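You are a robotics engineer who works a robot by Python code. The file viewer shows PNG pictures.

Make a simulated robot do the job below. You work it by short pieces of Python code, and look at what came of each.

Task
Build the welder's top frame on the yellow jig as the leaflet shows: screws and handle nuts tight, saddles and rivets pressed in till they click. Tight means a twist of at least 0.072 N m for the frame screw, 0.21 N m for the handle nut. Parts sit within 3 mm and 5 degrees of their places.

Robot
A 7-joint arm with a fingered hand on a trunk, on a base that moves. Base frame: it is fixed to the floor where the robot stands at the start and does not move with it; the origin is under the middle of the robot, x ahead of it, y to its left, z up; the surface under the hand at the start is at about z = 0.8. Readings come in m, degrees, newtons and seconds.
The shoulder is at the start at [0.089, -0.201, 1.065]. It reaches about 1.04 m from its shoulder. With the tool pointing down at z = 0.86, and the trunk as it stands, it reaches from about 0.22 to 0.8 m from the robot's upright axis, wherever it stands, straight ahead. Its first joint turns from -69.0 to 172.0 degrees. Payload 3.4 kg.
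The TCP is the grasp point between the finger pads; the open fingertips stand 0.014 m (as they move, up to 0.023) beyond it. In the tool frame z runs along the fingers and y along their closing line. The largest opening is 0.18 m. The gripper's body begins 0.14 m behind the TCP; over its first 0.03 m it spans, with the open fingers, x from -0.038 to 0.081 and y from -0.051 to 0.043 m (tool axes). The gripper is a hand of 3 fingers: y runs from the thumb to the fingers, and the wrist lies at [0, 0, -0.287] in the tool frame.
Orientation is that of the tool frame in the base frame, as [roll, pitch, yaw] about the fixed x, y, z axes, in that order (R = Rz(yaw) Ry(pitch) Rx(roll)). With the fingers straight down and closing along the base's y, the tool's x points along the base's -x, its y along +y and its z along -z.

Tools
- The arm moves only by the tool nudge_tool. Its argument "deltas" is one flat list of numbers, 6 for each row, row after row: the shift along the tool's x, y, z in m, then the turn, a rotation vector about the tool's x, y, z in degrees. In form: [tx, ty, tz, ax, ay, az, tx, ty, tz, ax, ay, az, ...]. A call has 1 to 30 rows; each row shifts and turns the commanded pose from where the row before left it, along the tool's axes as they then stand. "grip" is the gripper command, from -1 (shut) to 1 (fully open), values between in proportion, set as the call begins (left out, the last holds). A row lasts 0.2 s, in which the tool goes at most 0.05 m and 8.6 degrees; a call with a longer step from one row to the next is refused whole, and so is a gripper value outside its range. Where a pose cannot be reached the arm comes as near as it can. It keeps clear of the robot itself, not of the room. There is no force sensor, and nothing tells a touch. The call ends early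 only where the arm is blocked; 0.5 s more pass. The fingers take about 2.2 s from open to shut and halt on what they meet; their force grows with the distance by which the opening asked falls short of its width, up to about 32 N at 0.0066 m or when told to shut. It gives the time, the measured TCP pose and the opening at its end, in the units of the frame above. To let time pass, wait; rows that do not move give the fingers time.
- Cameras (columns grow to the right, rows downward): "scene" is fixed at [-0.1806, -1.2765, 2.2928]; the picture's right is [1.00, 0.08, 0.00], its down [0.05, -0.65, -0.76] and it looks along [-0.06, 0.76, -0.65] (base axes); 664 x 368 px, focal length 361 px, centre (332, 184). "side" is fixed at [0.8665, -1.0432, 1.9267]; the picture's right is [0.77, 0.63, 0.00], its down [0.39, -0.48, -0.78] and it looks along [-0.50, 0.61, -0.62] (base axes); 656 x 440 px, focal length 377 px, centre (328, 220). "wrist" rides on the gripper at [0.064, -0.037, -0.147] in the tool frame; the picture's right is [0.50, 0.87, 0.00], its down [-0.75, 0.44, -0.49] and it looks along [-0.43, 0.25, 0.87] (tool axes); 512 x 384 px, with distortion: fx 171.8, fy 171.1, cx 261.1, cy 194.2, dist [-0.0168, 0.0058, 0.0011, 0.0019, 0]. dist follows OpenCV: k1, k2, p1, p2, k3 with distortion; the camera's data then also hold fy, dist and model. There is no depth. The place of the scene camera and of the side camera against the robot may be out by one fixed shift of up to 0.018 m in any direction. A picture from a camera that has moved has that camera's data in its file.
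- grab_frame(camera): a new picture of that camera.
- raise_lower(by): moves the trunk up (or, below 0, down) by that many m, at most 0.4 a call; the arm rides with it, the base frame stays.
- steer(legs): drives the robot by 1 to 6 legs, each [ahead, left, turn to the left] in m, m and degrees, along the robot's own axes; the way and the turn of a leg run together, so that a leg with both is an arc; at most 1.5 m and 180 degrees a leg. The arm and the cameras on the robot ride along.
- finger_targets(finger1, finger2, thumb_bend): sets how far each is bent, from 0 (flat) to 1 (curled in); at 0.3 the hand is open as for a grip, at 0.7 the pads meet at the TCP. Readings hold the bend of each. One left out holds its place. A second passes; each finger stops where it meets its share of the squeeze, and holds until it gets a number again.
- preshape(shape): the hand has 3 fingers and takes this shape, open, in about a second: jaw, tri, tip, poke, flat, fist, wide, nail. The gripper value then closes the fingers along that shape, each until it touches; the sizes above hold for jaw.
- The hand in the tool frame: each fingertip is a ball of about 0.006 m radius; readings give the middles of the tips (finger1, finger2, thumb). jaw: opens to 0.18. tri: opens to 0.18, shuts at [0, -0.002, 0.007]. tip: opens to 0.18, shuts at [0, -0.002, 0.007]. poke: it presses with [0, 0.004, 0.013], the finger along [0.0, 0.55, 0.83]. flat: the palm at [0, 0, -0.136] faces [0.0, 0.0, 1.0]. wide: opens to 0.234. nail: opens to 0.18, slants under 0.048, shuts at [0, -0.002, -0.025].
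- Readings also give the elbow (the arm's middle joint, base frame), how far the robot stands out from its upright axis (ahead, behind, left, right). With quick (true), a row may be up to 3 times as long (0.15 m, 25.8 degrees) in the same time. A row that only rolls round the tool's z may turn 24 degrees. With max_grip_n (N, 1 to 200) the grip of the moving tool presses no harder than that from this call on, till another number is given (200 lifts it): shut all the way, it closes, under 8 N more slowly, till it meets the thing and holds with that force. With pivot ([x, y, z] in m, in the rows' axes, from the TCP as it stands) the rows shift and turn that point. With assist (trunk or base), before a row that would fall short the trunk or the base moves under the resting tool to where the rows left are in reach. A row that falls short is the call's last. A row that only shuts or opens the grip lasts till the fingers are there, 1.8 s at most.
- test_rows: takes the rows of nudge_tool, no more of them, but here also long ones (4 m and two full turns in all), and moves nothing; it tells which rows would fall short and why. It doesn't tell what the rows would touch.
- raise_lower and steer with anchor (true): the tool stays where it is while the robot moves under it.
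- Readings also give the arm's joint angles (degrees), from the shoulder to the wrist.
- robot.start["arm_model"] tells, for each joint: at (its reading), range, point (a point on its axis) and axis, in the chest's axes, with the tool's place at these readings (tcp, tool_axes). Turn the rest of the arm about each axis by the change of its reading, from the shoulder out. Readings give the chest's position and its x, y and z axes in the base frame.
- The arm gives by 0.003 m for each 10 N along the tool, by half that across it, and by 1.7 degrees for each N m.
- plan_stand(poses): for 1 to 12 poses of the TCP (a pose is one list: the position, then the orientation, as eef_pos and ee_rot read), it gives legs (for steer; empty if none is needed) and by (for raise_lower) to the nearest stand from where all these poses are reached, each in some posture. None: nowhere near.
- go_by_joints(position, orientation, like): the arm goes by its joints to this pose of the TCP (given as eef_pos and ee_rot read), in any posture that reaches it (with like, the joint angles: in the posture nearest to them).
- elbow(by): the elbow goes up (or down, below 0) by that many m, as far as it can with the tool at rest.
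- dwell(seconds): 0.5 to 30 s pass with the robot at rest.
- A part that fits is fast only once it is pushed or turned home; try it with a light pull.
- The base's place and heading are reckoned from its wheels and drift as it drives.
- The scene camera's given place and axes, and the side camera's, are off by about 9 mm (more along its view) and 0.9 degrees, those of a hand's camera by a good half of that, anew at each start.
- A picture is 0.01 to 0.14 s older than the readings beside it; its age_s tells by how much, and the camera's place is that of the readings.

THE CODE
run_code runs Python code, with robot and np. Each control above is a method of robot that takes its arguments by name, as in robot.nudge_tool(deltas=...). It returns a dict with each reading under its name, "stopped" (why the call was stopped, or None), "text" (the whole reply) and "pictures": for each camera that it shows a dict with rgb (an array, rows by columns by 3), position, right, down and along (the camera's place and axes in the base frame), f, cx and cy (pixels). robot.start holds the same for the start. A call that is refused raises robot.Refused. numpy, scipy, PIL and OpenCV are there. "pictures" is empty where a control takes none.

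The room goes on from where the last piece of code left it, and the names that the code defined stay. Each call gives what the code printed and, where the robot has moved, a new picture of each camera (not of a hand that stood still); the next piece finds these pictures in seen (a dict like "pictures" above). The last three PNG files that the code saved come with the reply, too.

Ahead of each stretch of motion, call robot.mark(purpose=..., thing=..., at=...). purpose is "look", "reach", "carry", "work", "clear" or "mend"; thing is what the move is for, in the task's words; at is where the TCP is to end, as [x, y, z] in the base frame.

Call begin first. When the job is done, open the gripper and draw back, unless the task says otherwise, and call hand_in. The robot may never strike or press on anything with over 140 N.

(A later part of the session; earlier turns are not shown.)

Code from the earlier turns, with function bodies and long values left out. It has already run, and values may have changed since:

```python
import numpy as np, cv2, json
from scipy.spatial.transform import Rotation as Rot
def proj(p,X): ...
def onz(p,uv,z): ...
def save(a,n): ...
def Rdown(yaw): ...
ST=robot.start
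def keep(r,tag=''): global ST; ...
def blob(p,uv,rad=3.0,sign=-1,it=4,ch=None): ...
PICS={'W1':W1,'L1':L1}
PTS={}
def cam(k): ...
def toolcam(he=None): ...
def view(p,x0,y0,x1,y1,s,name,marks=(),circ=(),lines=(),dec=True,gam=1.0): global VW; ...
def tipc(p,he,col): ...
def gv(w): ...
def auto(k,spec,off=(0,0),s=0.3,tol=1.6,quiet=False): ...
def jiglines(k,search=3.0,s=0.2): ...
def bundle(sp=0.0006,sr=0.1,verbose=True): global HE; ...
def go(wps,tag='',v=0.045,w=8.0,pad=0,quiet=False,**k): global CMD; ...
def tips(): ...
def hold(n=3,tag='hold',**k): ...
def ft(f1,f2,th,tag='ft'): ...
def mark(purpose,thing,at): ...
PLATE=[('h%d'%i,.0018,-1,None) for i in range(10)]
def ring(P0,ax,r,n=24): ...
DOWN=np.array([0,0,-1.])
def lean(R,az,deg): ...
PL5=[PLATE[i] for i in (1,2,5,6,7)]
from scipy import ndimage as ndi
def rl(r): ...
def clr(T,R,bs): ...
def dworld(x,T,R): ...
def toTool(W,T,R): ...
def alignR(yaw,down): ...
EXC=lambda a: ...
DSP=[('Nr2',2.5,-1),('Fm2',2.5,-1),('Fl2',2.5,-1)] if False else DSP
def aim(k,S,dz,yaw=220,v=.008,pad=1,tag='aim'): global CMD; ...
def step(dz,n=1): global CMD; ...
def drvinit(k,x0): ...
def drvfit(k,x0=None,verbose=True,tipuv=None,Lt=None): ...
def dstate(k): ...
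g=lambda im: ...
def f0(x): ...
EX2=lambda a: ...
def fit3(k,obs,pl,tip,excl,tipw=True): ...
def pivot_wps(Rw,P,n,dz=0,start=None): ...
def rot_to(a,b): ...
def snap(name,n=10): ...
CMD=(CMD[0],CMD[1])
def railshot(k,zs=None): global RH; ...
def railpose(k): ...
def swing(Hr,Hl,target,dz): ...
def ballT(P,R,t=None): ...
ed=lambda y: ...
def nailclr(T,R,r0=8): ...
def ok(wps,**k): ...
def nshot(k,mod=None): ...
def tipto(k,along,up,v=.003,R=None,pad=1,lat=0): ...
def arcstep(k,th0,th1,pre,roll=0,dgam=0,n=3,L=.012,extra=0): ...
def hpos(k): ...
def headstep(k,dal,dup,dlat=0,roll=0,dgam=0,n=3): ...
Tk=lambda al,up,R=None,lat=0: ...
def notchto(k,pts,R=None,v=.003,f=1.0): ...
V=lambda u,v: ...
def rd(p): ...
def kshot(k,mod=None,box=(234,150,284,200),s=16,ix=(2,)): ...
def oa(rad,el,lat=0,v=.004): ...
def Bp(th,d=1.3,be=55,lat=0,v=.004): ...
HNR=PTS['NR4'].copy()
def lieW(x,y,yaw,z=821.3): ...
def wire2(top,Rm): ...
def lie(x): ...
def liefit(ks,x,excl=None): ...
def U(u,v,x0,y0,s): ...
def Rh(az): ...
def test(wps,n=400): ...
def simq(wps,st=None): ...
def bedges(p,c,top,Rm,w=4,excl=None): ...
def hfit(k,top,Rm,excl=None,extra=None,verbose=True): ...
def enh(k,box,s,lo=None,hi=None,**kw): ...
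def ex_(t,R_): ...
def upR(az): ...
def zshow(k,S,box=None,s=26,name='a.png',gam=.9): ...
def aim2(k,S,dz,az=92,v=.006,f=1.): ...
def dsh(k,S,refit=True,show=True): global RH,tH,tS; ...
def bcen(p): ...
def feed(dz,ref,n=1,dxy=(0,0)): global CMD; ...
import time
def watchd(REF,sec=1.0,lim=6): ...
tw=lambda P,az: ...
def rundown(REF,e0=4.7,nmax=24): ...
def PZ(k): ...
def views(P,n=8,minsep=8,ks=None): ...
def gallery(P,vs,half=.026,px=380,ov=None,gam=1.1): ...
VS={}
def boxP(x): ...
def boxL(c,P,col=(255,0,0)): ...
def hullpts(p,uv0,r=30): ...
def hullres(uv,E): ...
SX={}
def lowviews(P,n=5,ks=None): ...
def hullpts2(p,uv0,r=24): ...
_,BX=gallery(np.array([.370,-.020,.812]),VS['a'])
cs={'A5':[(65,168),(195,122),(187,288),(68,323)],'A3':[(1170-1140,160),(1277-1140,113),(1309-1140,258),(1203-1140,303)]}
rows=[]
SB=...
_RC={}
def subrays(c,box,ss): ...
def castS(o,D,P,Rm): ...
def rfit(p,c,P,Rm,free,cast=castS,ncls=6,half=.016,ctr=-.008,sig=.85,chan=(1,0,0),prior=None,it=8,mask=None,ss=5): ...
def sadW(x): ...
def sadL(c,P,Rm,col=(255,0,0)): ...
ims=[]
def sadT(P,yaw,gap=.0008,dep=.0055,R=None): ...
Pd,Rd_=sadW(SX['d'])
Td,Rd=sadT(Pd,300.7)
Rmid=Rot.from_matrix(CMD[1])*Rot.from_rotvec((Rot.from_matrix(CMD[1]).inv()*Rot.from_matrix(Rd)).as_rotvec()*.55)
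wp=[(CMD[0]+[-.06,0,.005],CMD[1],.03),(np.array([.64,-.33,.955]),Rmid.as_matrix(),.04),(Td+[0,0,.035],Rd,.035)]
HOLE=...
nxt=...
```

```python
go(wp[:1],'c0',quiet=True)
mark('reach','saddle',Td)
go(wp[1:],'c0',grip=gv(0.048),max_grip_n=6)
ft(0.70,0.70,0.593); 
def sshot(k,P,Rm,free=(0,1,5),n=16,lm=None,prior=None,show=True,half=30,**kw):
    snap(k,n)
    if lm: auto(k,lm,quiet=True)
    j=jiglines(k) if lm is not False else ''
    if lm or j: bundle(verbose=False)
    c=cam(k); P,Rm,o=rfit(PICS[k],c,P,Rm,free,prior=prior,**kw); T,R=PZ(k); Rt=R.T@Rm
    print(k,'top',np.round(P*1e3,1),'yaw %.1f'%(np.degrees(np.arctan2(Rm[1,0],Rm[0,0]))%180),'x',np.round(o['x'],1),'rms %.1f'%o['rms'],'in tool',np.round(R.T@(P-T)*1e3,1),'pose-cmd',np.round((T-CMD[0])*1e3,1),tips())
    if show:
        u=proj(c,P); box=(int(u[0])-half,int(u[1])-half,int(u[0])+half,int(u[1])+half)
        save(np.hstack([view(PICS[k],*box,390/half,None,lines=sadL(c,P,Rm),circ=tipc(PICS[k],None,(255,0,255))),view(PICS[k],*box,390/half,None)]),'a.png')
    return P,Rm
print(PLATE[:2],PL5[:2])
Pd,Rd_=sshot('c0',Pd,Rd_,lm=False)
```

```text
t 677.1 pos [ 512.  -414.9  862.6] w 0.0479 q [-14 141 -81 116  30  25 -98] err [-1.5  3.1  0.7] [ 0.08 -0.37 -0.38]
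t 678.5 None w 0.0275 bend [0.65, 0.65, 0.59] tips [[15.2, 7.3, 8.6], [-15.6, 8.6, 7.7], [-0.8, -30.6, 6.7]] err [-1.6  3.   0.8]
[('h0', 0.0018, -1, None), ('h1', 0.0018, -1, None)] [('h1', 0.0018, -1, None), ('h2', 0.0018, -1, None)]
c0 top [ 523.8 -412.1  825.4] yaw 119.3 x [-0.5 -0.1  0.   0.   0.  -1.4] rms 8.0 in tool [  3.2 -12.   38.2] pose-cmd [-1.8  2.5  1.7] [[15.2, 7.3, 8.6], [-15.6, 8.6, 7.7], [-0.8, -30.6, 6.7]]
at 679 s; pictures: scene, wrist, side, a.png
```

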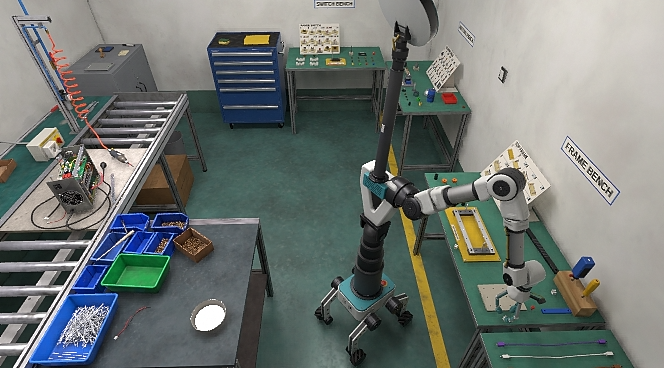

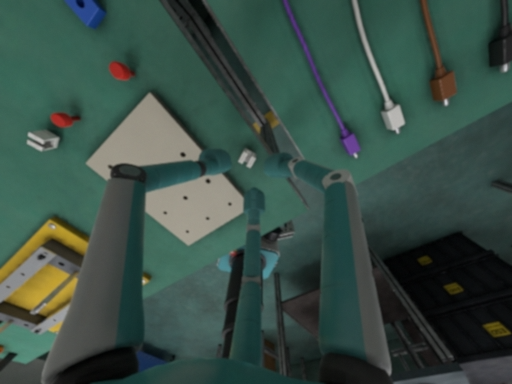

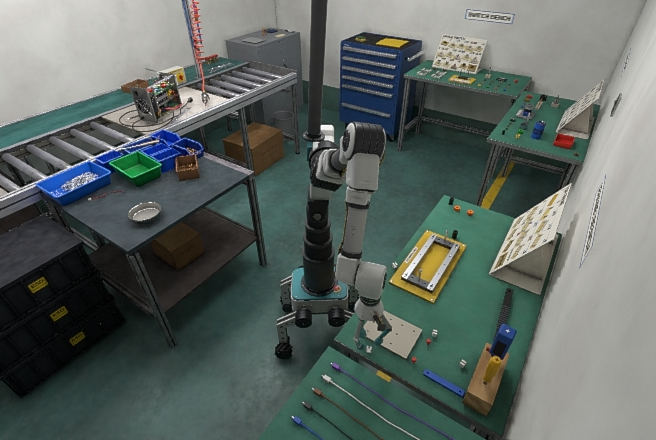

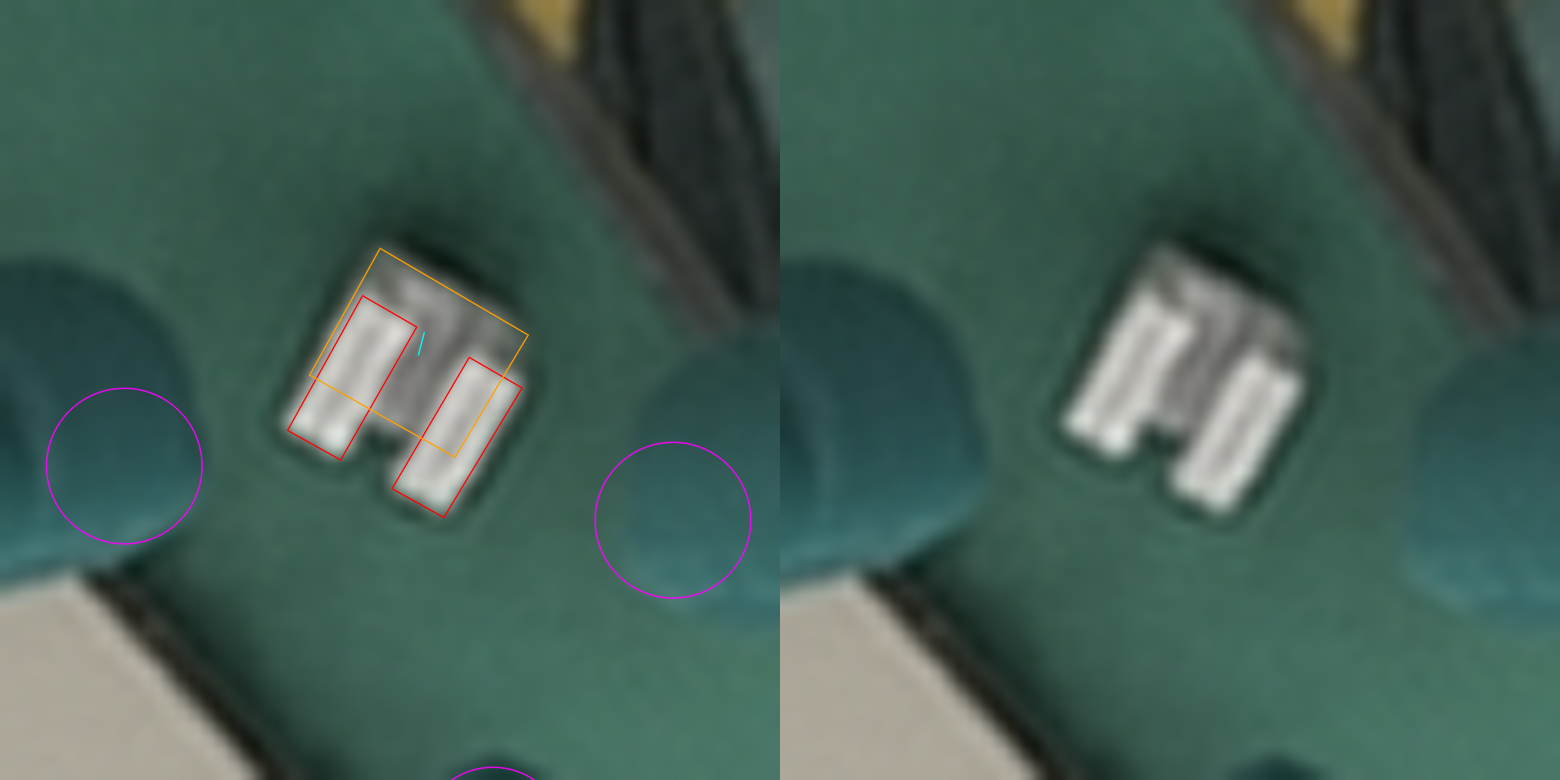

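```python
def goto(k,wps,tag,pad=1,f=1.,**kw):
    T,R=PZ(k); off=(T-CMD[0])*f; dR=CMD[1]@R.T
    return go([(w_[0]-off,dR@w_[1])+tuple(w_[2:]) for w_ in wps],tag,pad=pad,**kw)
yw=np.degrees(np.arctan2(Rd_[1,0],Rd_[0,0]))%180+180; Td,Rd=sadT(Pd,yw,gap=.002)
goto('c0',[(Td+[0,0,.014],Rd,.008),(Td,Rd,.005)],'c1')
Pd,Rd_=sshot('c1',Pd,Rd_,lm=False)
```

```text
t 680.2 pos [ 512.8 -420.4  826.9] w 0.02 q [ -15  136  -79  115   32   22 -100] err [-1.6  0.8  1.7] [-0.04 -0.34 -0.13]
c1 top [ 524.  -412.   825.4] yaw 118.0 x [ 0.  -0.2  0.   0.   0.  -1.3] rms 11.6 in tool [ -1.4 -13.9   1.6] pose-cmd [-1.8  1.1  1.8] [[6.6, 2.6, 7.9], [-5.8, 3.8, 7.2], [-0.8, -30.6, 6.7]]
at 680 s; pictures: scene, wrist, side, a.png
```

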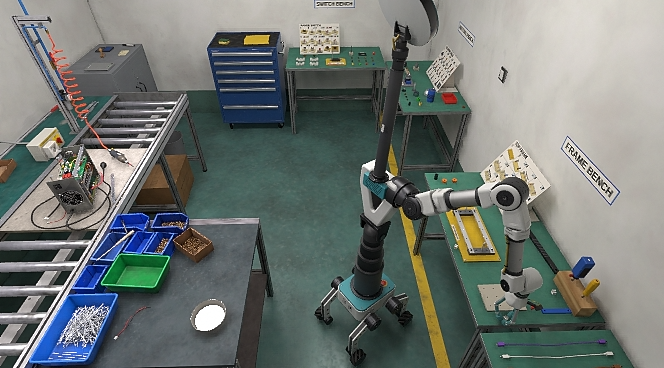

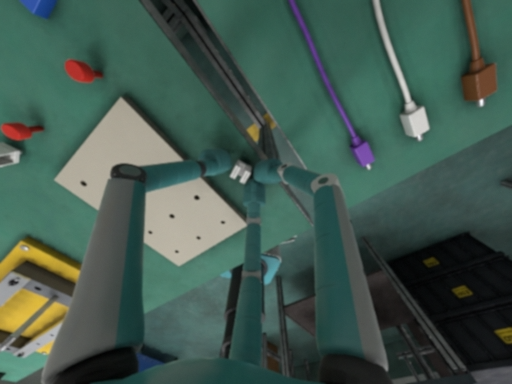

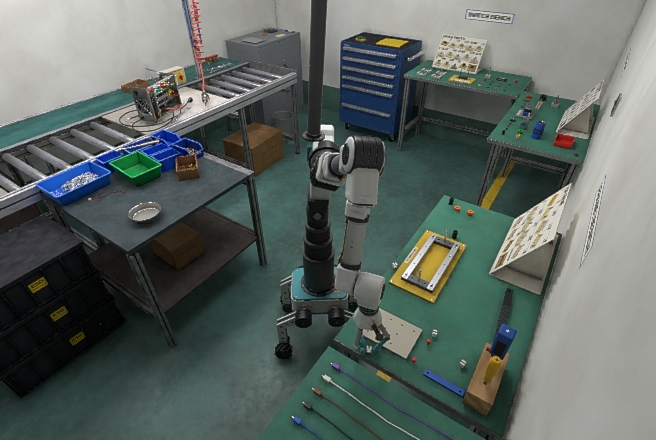

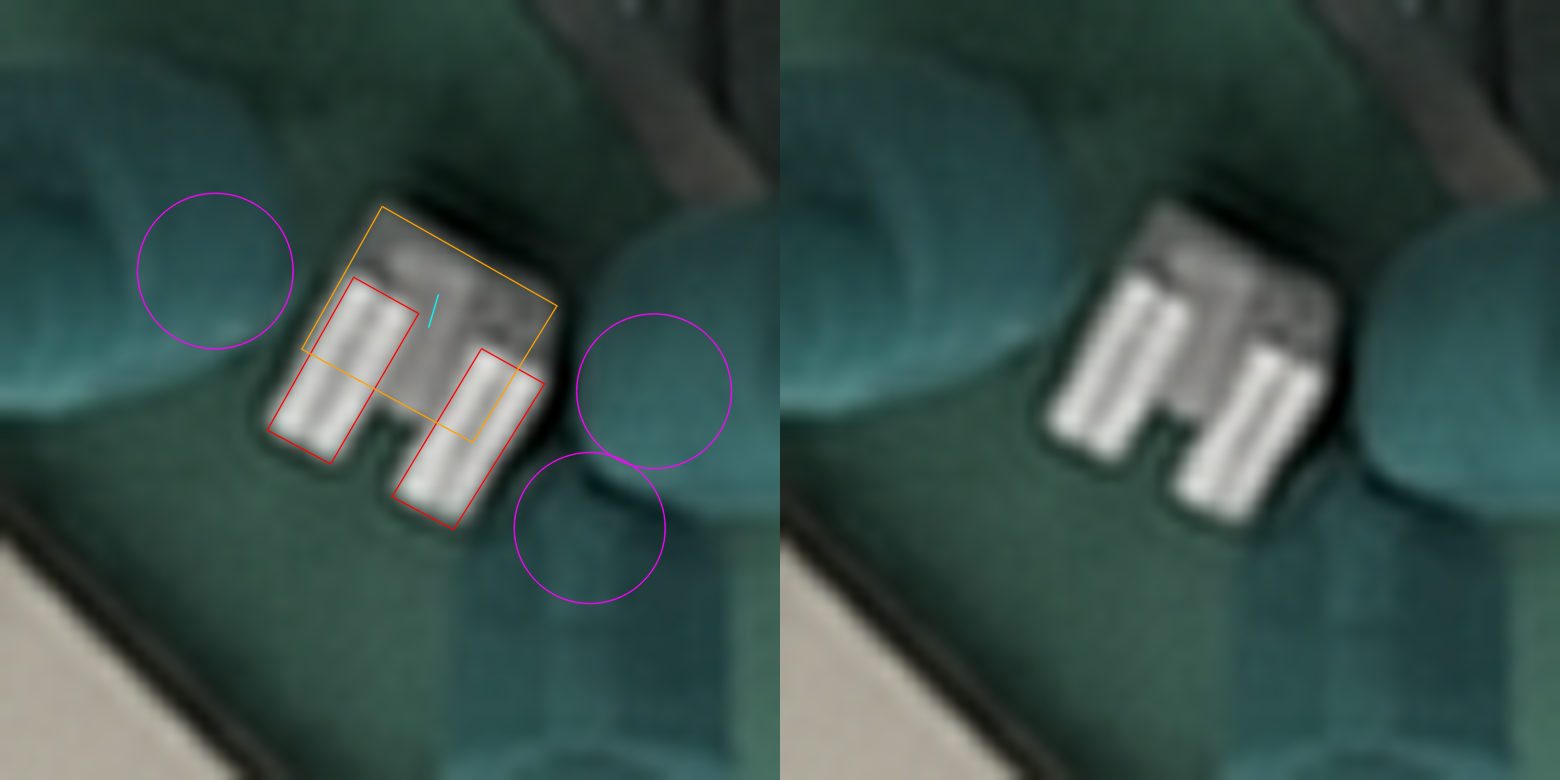

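```python
def tmove(d,v=.003,tag='t',pad=0,**k): return go([(CMD[0]+CMD[1]@(np.array(d)*1e-3),CMD[1],v)],tag,pad=pad,**k)
tmove([-1.6,-2.2,0])
r=keep(robot.finger_targets(thumb_bend=0.67),'ft'); print(r['time'],r['bend'],tips()); hold(2)
Pd,Rd_=sshot('c2',Pd,Rd_,free=(0,1,2,3,4,5),prior=(3,3,.5,8,8,8),lm=False)
```

```text
t 681.0 pos [ 514.1 -417.6  826.6] w 0.02 q [-15 136 -79 115  32  21 -99] err [-1.5  1.1  1.4] [-0.04 -0.34 -0.13]
682.3 [0.7, 0.7, 0.65] [[6.4, 4.6, 6.7], [-5.7, 4.2, 8.1], [-0.5, -21.7, 9.0]]
t 682.9 w 0.0105 tips [[6.4, 4.6, 6.7], [-5.7, 4.2, 8.1], [0.0, -21.1, 7.9]] err [-1.5  1.2  1.4]
c2 top [ 522.7 -413.8  825.4] yaw 120.7 x [-0.7  1.2  0.  -5.6 -2.3  2.6] rms 11.1 in tool [ 0.9 -8.9  1.1] pose-cmd [-1.   1.3  1.3] [[6.4, 4.6, 6.7], [-5.7, 4.2, 8.1], [0.0, -21.1, 7.9]]
at 683 s; pictures: scene, wrist, side, a.png
```

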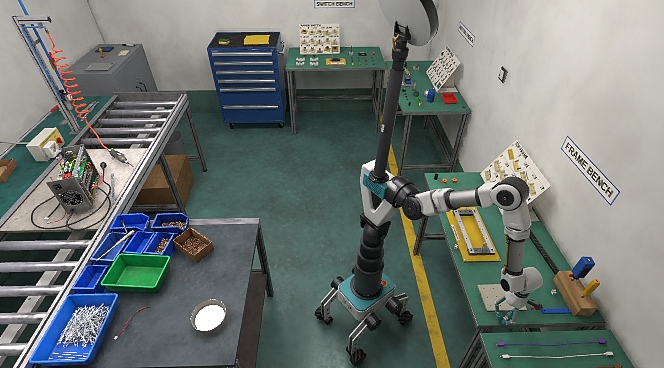

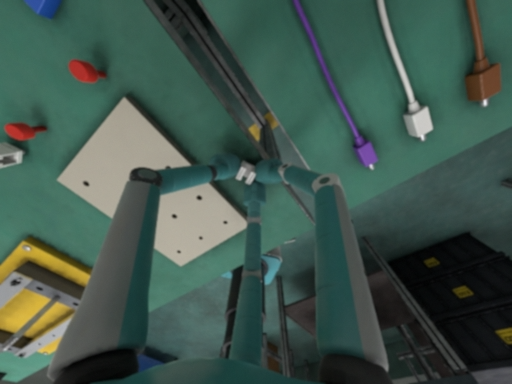

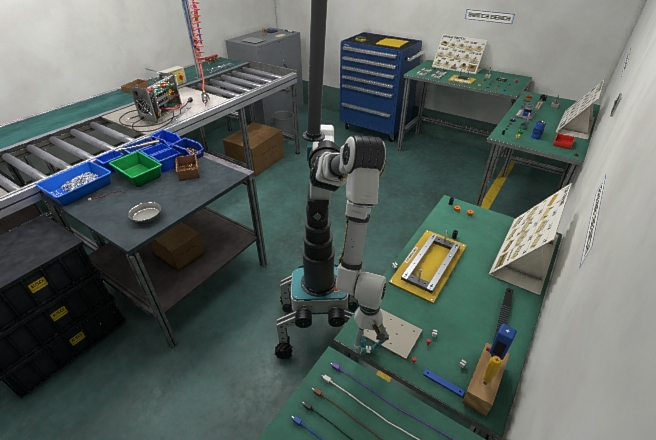

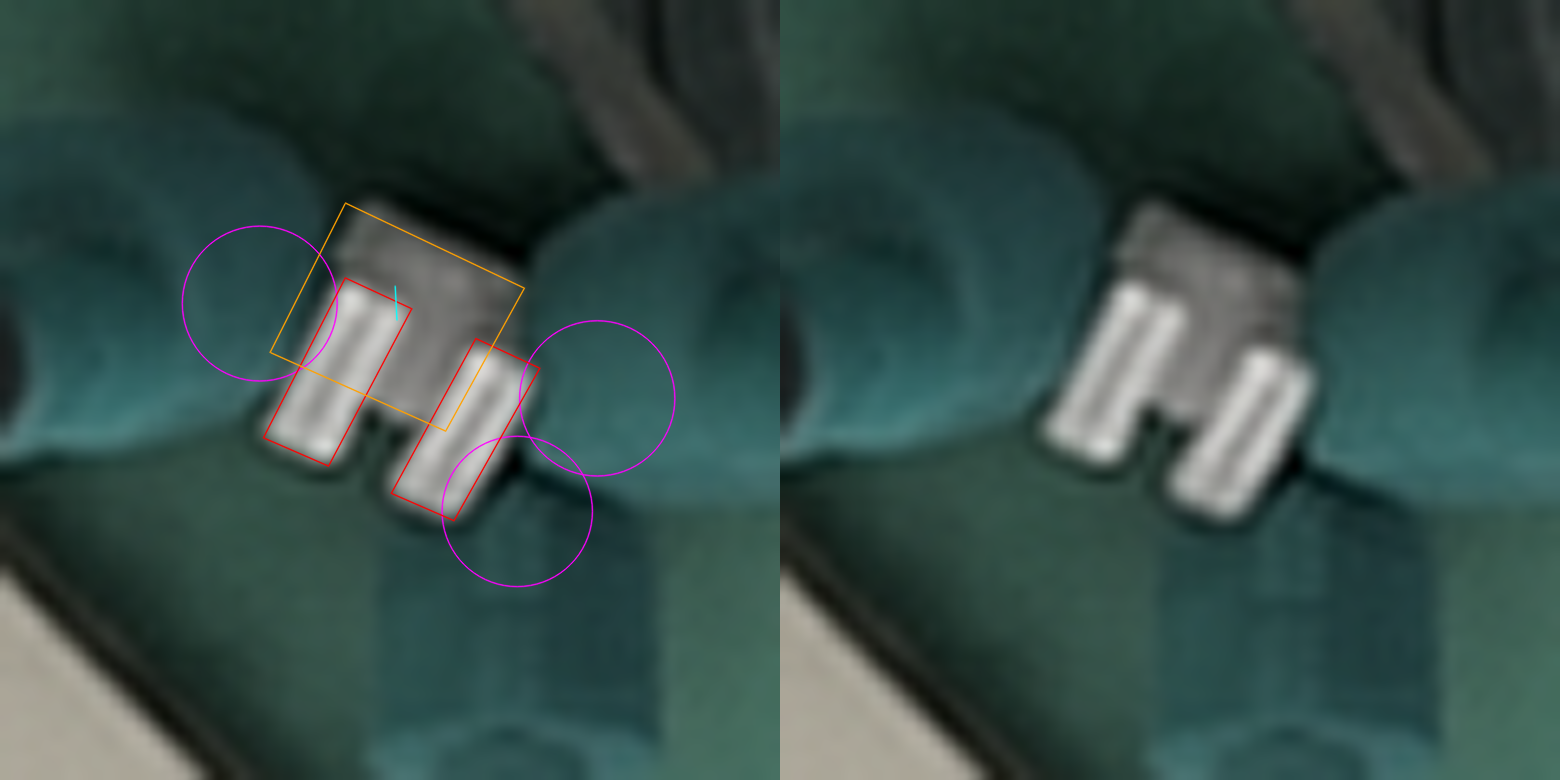

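```python
def tealmask(k,c,P,Rm):
    im=PICS[k]['f32']; teal=(im[...,2]>.93*im[...,1])&(im[...,0]<.68*im[...,1]); teal=ndi.binary_dilation(teal,iterations=1)
    top=np.zeros((384*4,512*4),np.uint8); q=proj(c,P+np.array([[-7,-7.9,0],[7,-7.9,0],[7,7.9,0],[-7,7.9,0]])*1e-3@Rm.T); cv2.fillConvexPoly(top,np.round((q+.5)*4-.5).astype(np.int32),1)
    top=cv2.dilate(top,np.ones((11,11),np.uint8))[2::4,2::4]>0
    M=~teal|top; return lambda b:M[b[1]:b[3],b[0]:b[2]]
def inh(k,P,Rm,prior=(3,3,.7,8,8,8),show=True,snapit=True,**kw):
    if snapit: snap(k,24)
    c=dict(toolcam())
    for i in range(2): P1,R1,o=rfit(PICS[k],c,P,Rm,(0,1,2,3,4,5),prior=prior,mask=tealmask(k,c,*((P,Rm) if i==0 else (P1,R1))),it=6,**kw)
    tip=P1-R1[:,2]*.0244
    print(k,'top',np.round(P1*1e3,1),'up',np.round(np.degrees(R1[:2,2]),1),'yaw %.1f'%((np.degrees(np.arctan2(R1[1,0],R1[0,0]))+90)%180-90),'peg',np.round(tip*1e3,1),'sd',np.round(o['sd'],1),'rms %.1f'%o['rms'],tips())
    if show:
        u=proj(c,P1); half=24; box=(int(u[0])-half,int(u[1])-half,int(u[0])+half,int(u[1])+half)
        save(np.hstack([view(PICS[k],*box,16,None,lines=sadL(c,P1,R1)),view(PICS[k],*box,16,None,gam=.7)]),'a.png')
    return P1,R1
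T,R=PZ('c2'); pH,rH=R.T@(Pd-T),R.T@Rd_
pH,rH=inh('c2',pH,rH,snapit=False)
mark('carry','saddle',HOLE['Fl']+[-.009,0,.02])
go([(CMD[0]+[0,0,.008],CMD[1],.004),(CMD[0]+[0,0.004,.04],CMD[1],.016)],'c3')
pH,rH=inh('c3',pH,rH)
```

```text
c2 top [ 0.9 -8.8  1.2] up [2.3 6.5] yaw -1.0 peg [ -0.1 -11.6  25.4] sd [0.3 0.3 0.6 1.8 0.9 0.8] rms 11.4 [[6.4, 4.6, 6.7], [-5.7, 4.2, 8.1], [0.0, -21.1, 7.9]]
t 684.7 pos [ 514.7 -413.8  866.5] w 0.0105 q [-15 141 -81 116  30  26 -98] err [-0.8  0.9  1.3] [-0.04 -0.34 -0.13]
c3 top [ 1.  -8.9  1.5] up [2.2 6.6] yaw -0.9 peg [  0.1 -11.7  25.7] sd [0.3 0.3 0.7 2.1 1.1 1. ] rms 11.4 [[6.4, 4.6, 6.7], [-5.7, 4.2, 8.1], [0.0, -21.1, 7.9]]
at 685 s; pictures: scene, wrist, side, a.png
```

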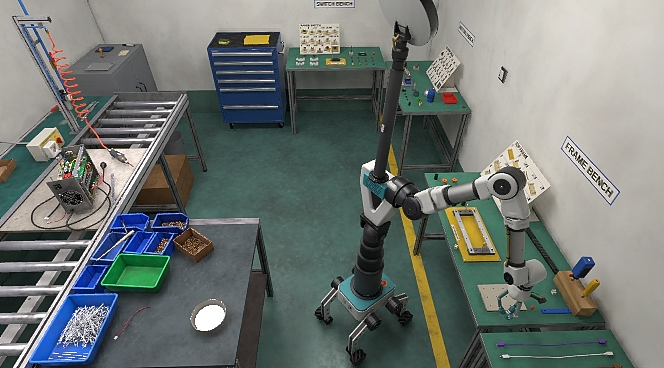

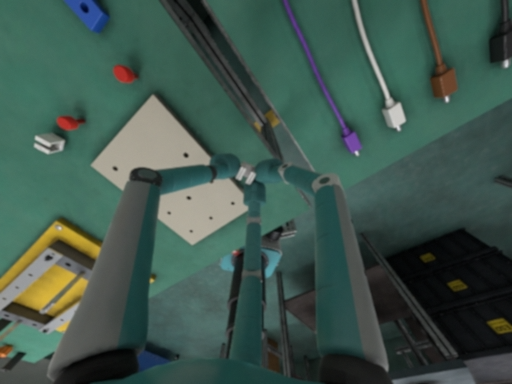

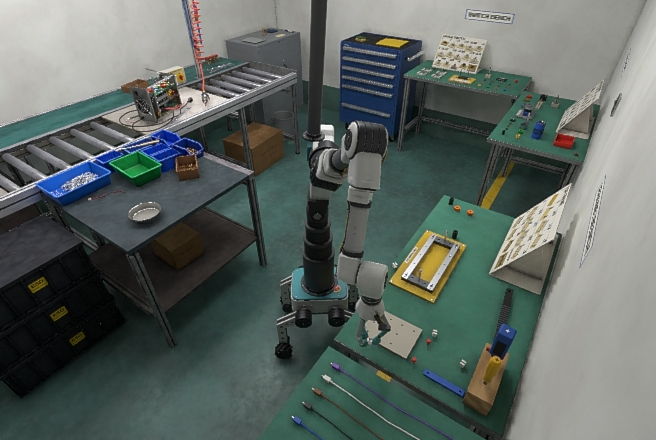

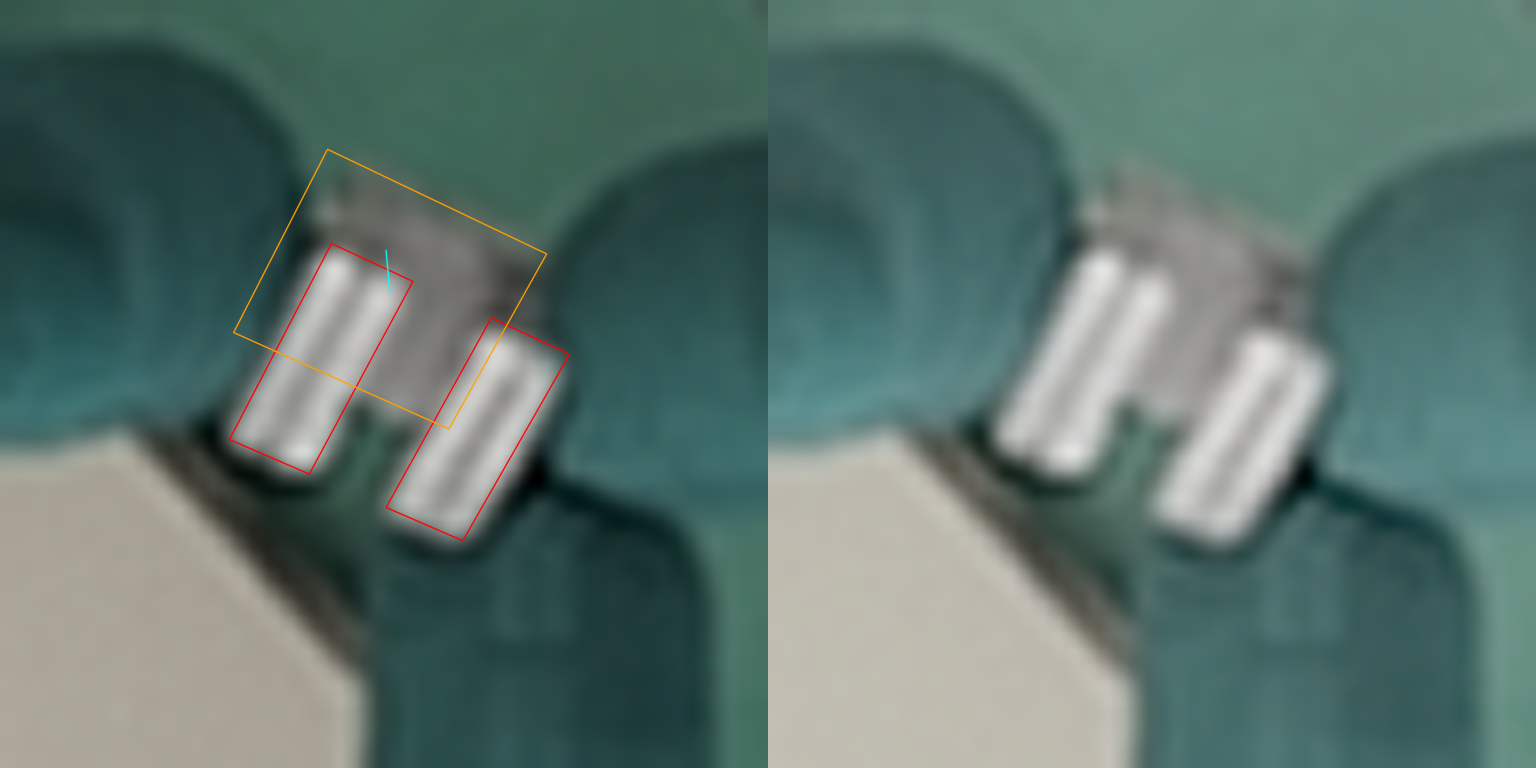

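```python
def chroma(k,c,P,Rm,half=17,s=22,L=None):
    u=proj(c,P-Rm[:,2]*.006); x0,y0=int(u[0])-half,int(u[1])-half; im=PICS[k]['f32'][y0:y0+2*half,x0:x0+2*half]
    t=(im[...,0]/(im[...,1]+2)-.45)/.6; a=cv2.resize((np.clip(t,0,1)*255).astype(np.uint8),None,fx=s,fy=s,interpolation=cv2.INTER_CUBIC); a=np.dstack([a]*3).copy()
    for Q,col in (L or sadL)(c,P,Rm): cv2.polylines(a,[np.round(((Q-[x0,y0]+.5)*s-.5)*16).astype(np.int32)],False,col,1,cv2.LINE_AA,4)
    return a
T,R=PZ('c1'); P1_,R1_=sadW(np.array([524,-412,118,825.4]))
save(np.hstack([chroma('c1',toolcam(),R.T@(P1_-T),R.T@R1_),chroma('c3',toolcam(),pH,rH)]),'a.png')
for ch in ((1,0,0),(2.2,-1.2,0),(2.5,-1.5,0)):
    inh('c3',pH,rH,snapit=False,show=False,chan=ch)
```

```text
c3 top [ 1.  -8.9  1.6] up [2.2 6.5] yaw -0.9 peg [  0.  -11.7  25.8] sd [0.3 0.3 0.7 2.  1.1 1. ] rms 11.4 [[6.4, 4.6, 6.7], [-5.7, 4.2, 8.1], [0.0, -21.1, 7.9]]
c3 top [ 0.9 -8.9  1.6] up [2.5 6.1] yaw -1.4 peg [ -0.2 -11.5  25.8] sd [0.3 0.3 0.6 1.7 0.8 0.8] rms 11.7 [[6.4, 4.6, 6.7], [-5.7, 4.2, 8.1], [0.0, -21.1, 7.9]]
c3 top [ 0.9 -8.9  1.4] up [2.5 6.1] yaw -1.6 peg [ -0.1 -11.5  25.6] sd [0.3 0.3 0.6 1.5 0.8 0.8] rms 12.4 [[6.4, 4.6, 6.7], [-5.7, 4.2, 8.1], [0.0, -21.1, 7.9]]
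at 685 s; pictures: a.png
```

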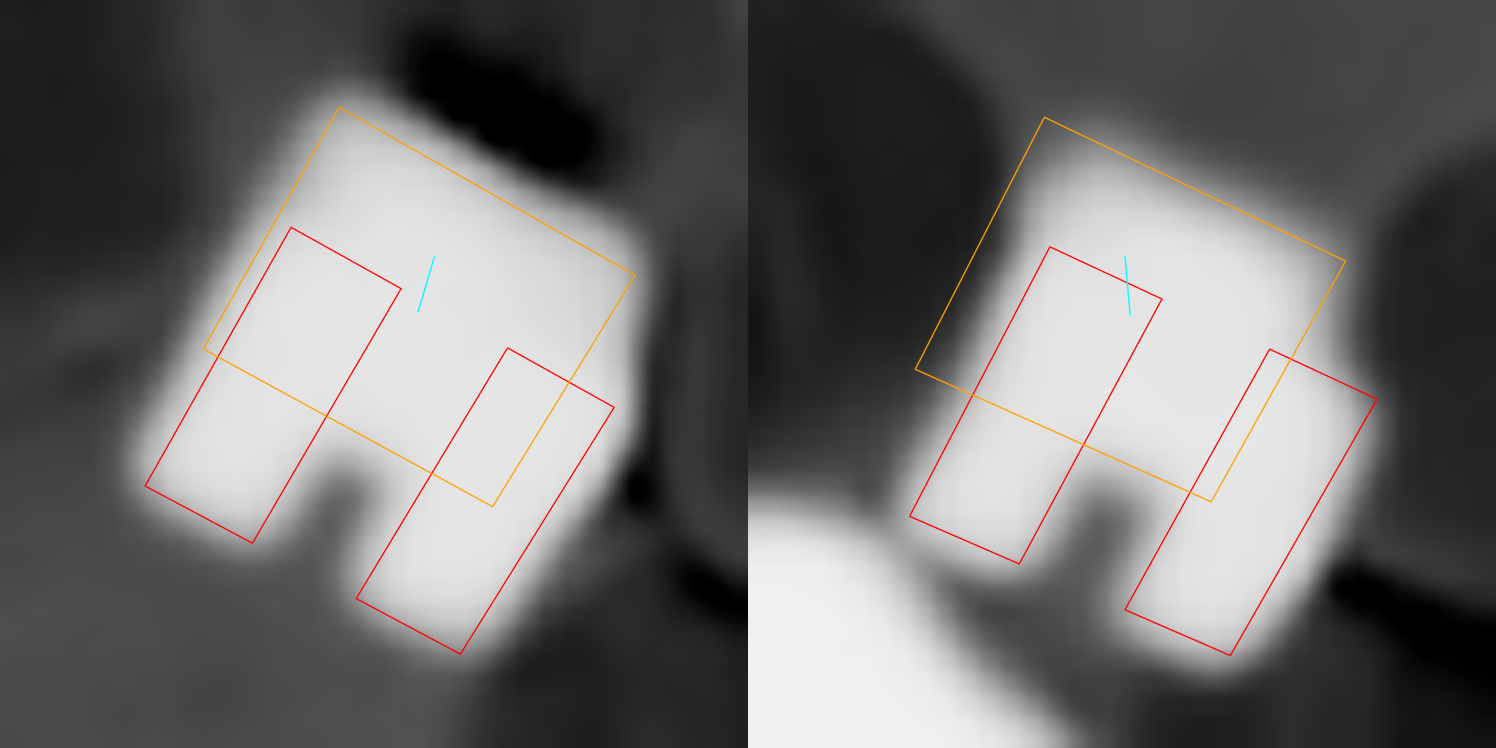

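```python
def fixH(P,Rm,up):
    z=np.array([np.radians(up[0]),np.radians(up[1]),-1.]); z/=np.linalg.norm(z); x=Rm[:,0]-z*(z@Rm[:,0]); x/=np.linalg.norm(x); return P,np.c_[x,np.cross(z,x),z]
pH,rH=fixH(pH,rH,(2.3,5.6)); RY=96.1
def placeR(near=276,ry_=None):
    ry_=RY if ry_ is None else ry_
    c=[Rot.from_euler('z',y,degrees=True).as_matrix()@rH.T for y in (ry_,ry_+180)]; return max(c,key=lambda R:np.trace(R.T@Rdown(near)))
def pegT(H,dz,near=276):
    R=placeR(near); return H+[0,0,dz]-R@(pH-rH[:,2]*.0244),R
Tp,Rp=pegT(HOLE['Fl'],.022); print(Tp*1e3)
wp=[(np.array([.53,-.25,.925]),Rdown(290)),(np.array([.54,.06,.93]),Rp),(Tp+[0,-.01,.012],Rp,.03),(Tp,Rp,.012)]
assert ok(wp); go(wp,'c4')
k='c4'; snap(k,24); print(jiglines(k)); bundle(verbose=False); c=cam(k)
FRM={'FL':PTS['FL2'],'Fl':HOLE['Fl'],'Fm':PTS['Fm2'],'Fr':HOLE['Fr'],'FR':PTS['FR'],'NL':PTS['NL2'],'Nl':HOLE['Nl'],'Nm':PTS['Nm2'],'Nr':HOLE['Nr'],'NR':HNR}
view(PICS[k],130,60,400,300,5,'a.png',marks=[(proj(c,P),(255,0,0)) for P in FRM.values()],lines=sadL(toolcam(),pH,rH))
```

```text
[526.73567517 149.06197306 878.8741616 ]
t 688.4 pos [526.9 150.1 878.9] w 0.0104 q [-47 147  16  92 -44  53  55] err [0.2 1.  0. ] [ 0.03 -0.34 -0.02]
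JcLn-JcLf:51 JcLf-JcRf:40 JcRn-JcLn:37
at 688 s; pictures: scene, wrist, side, a.png
```

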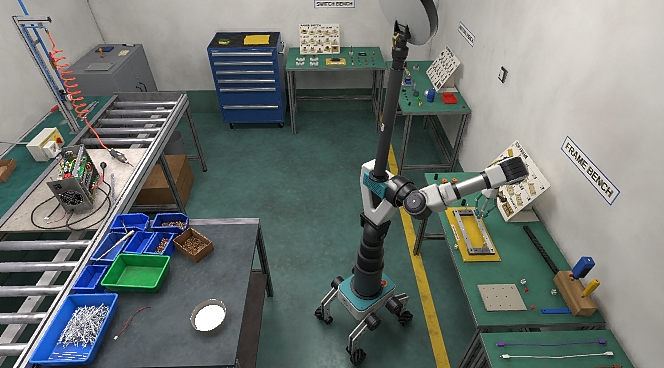

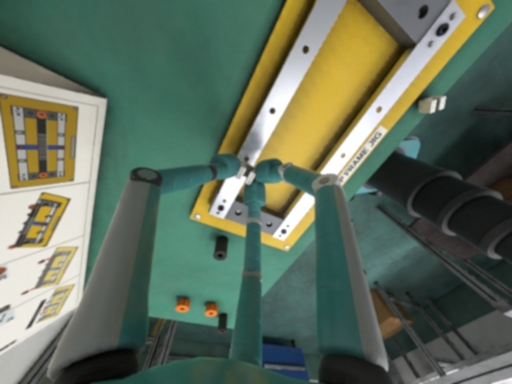

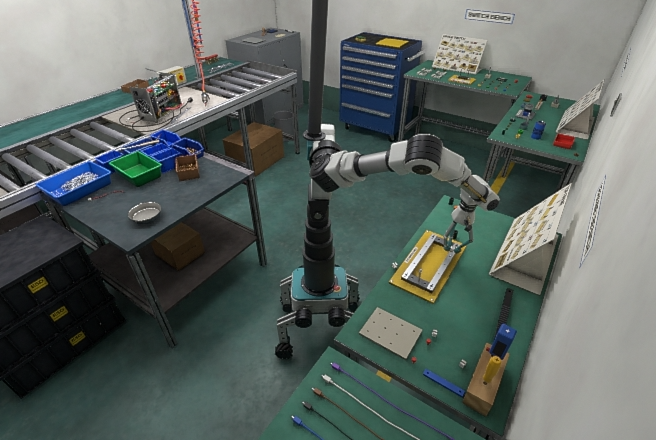

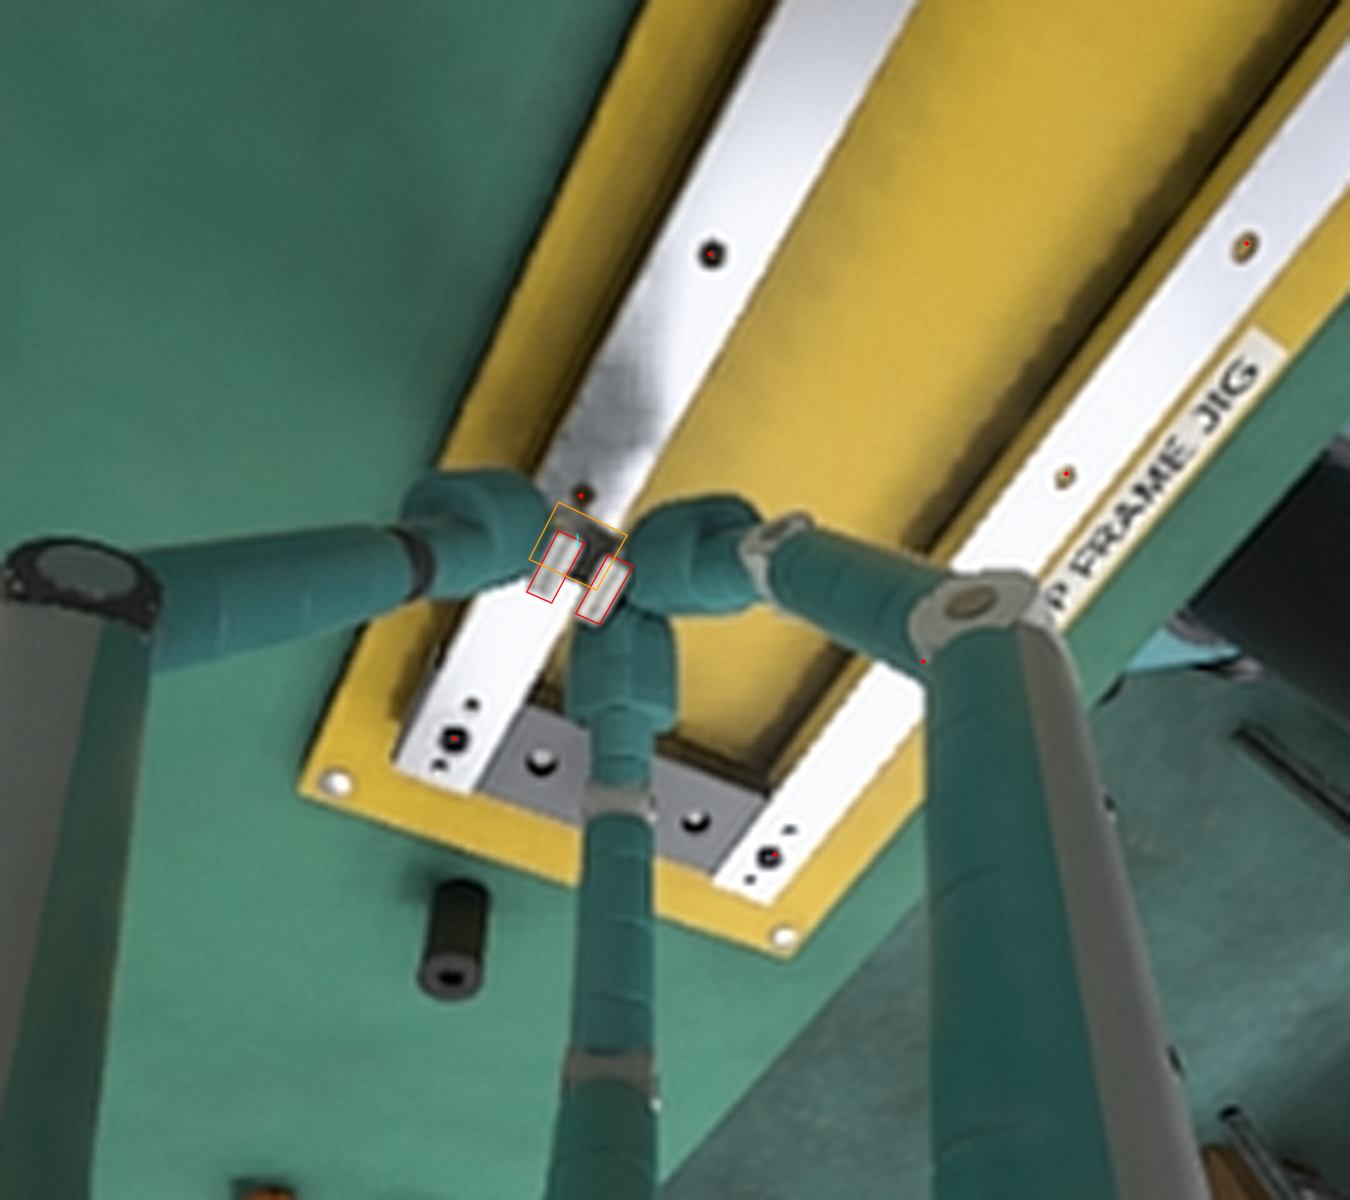

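```python
print(DSP[:6])
u=proj(toolcam(),pH); box=(int(u[0])-20,int(u[1])-26,int(u[0])+20,int(u[1])+14)
save(np.hstack([view(PICS['c4'],*box,20,None,gam=.8,lines=sadL(toolcam(),pH,rH)+[(proj(c,ring(HOLE['Fl'],DOWN,.0024)),(0,255,0))]),view(PICS['c4'],*box,20,None,gam=.8)]),'a.png')
```

```text
[('Nr2', 0.002, -1, [0, 0, 1]), ('Fm2', 0.002, -1, [0, 0, 1]), ('Fl2', 0.002, -1, [0, 0, 1])]
at 688 s; pictures: a.png
```

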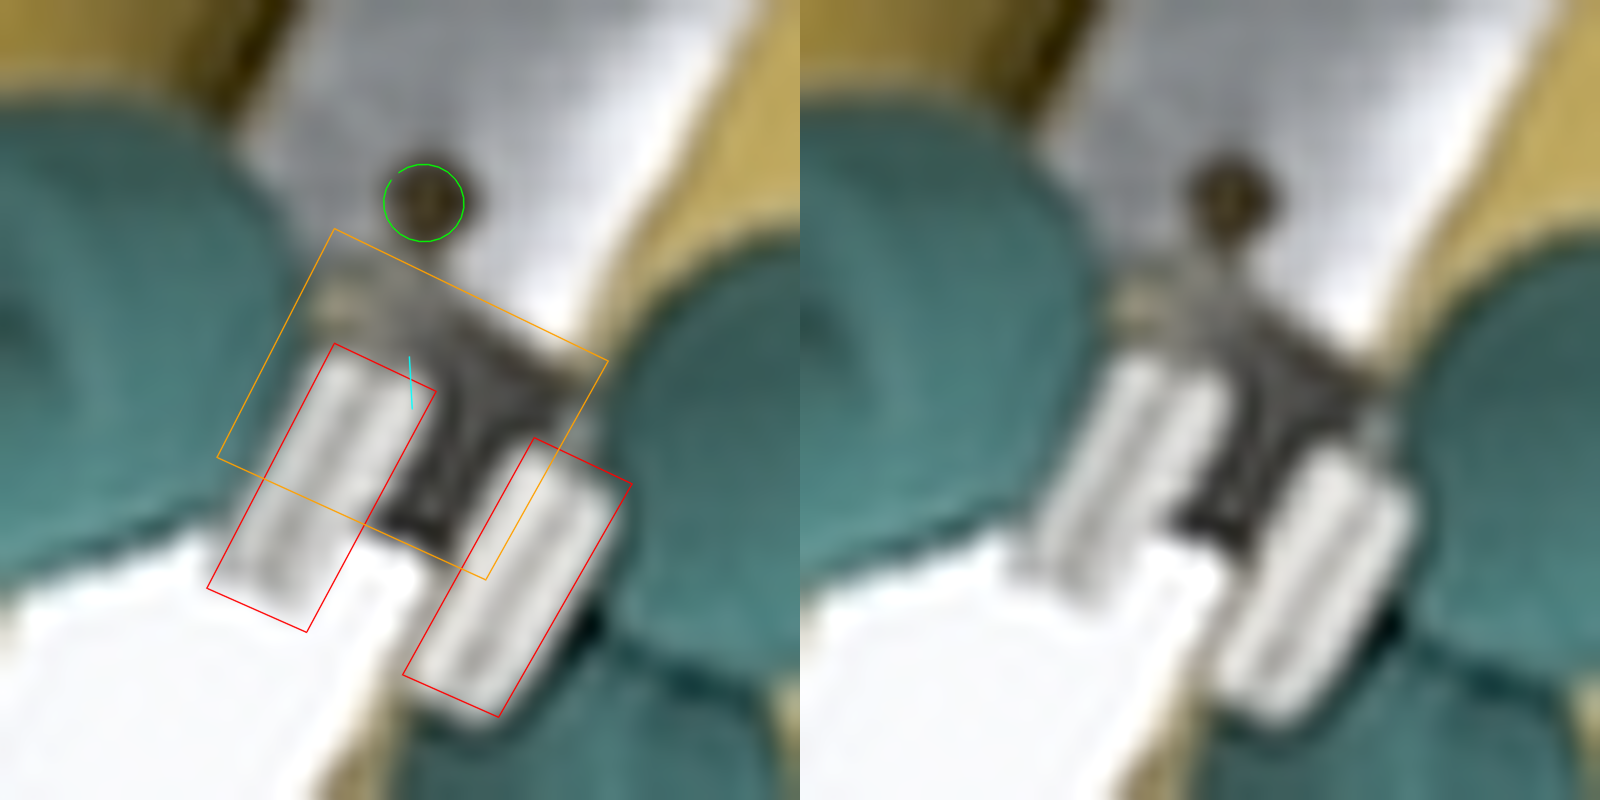

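```python
def hb(k,P,rad=3.6,z=None): 
    c=cam(k); uv=proj(c,P)
    if not(8<uv[0]<503 and 8<uv[1]<375): return None
    r_=max(2.5,1.3*np.linalg.norm(proj(c,P+[.0027,0,0])-uv)+1.0)
    return onz(c,blob(PICS[k],uv,r_,-1,ch=[0,0,1]),P[2] if z is None else z)
G={n:hb('c4',FRM[n]-[0,0,.0003]) for n in ('Fl','Fm','Fr','Nm','Nr')}
for n in G: G[n][2]=.8302; print(n,np.round(G[n]*1e3,1),np.round((G[n]-FRM[n])*1e3,1))
d=G['Fl']-G['Fr']; RY=np.degrees(np.arctan2(d[1],d[0])); print(RY,np.linalg.norm(d))
G['Nl']=G['Nm']+(G['Fl']-G['Fm'])
def pshot2(k,H,refs,fit=False,n=24):
    snap(k,n); jiglines(k); bundle(verbose=False); T,R=PZ(k); c=cam(k)
    d=[(hb(k,G[r_]-[0,0,.0003])-G[r_])[:2] for r_ in refs]; dm=np.r_[d[0],0]
    pg=T+R@(pH-rH[:,2]*.0244); Rw=R@rH
    print(k,'t',ST['time'],'ref',np.round(np.array(d)*1e3,1).tolist(),'peg-hole',np.round((pg-H-dm)*1e3,1),'lean',np.round(np.degrees(Rw[:2,2]),1),'yaw %.1f'%((np.degrees(np.arctan2(Rw[1,0],Rw[0,0]))-RY+90)%180-90),'pose-cmd',np.round((T-CMD[0])*1e3,1),tips())
    u=proj(toolcam(),pH); box=(int(u[0])-20,int(u[1])-23,int(u[0])+20,int(u[1])+17)
    save(np.hstack([view(PICS[k],*box,20,None,gam=.8,lines=sadL(toolcam(),pH,rH)+[(proj(c,ring(H+dm,DOWN,.0027)),(0,255,0))]),view(PICS[k],*box,20,None,gam=.8)]),'a.png')
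    return H+dm
pH=pH+[-.0002,0,0]; pH,rH=fixH(pH,rH,(1.8,5.6))
Tp,Rp=pegT(G['Fl'],.0015)
goto('c4',[(Tp+[0,0,.006],Rp,.008),(Tp,Rp,.004)],'c5'); Hc=pshot2('c5',G['Fl'],('Fm','Fr'))
```

```text
Fl [535.2 148.9 830.2] [-0.3  0.1  0. ]
Fm [540.9  88.9 830.2] [-0.5 -0.1  0.1]
Fr [546.7  29.2 830.2] [-0.8 -0.3  0. ]
Nm [436.9  78.3 830.2] [-0.9  0.8  0. ]
Nr [442.8  18.4 830.2] [-0.7  0.6  0. ]
95.48431783347259 0.12022633951049909
t 689.9 pos [526.5 149.3 859.1] w 0.0104 q [-52 143  23  90 -50  55  58] err [0.2 1.9 1.3] [ 0.13 -0.03 -0.04]
c5 t 689.9 ref [[-0.1, 0.1], [0.0, -0.2]] peg-hole [0.6 0.2 1.8] lean [ 0.3 -0.1] yaw 0.0 pose-cmd [0.7 1.9 0.9] [[6.4, 4.6, 6.7], [-6.1, 3.4, 7.7], [0.0, -21.1, 7.9]]
at 690 s; pictures: scene, wrist, side, a.png
```

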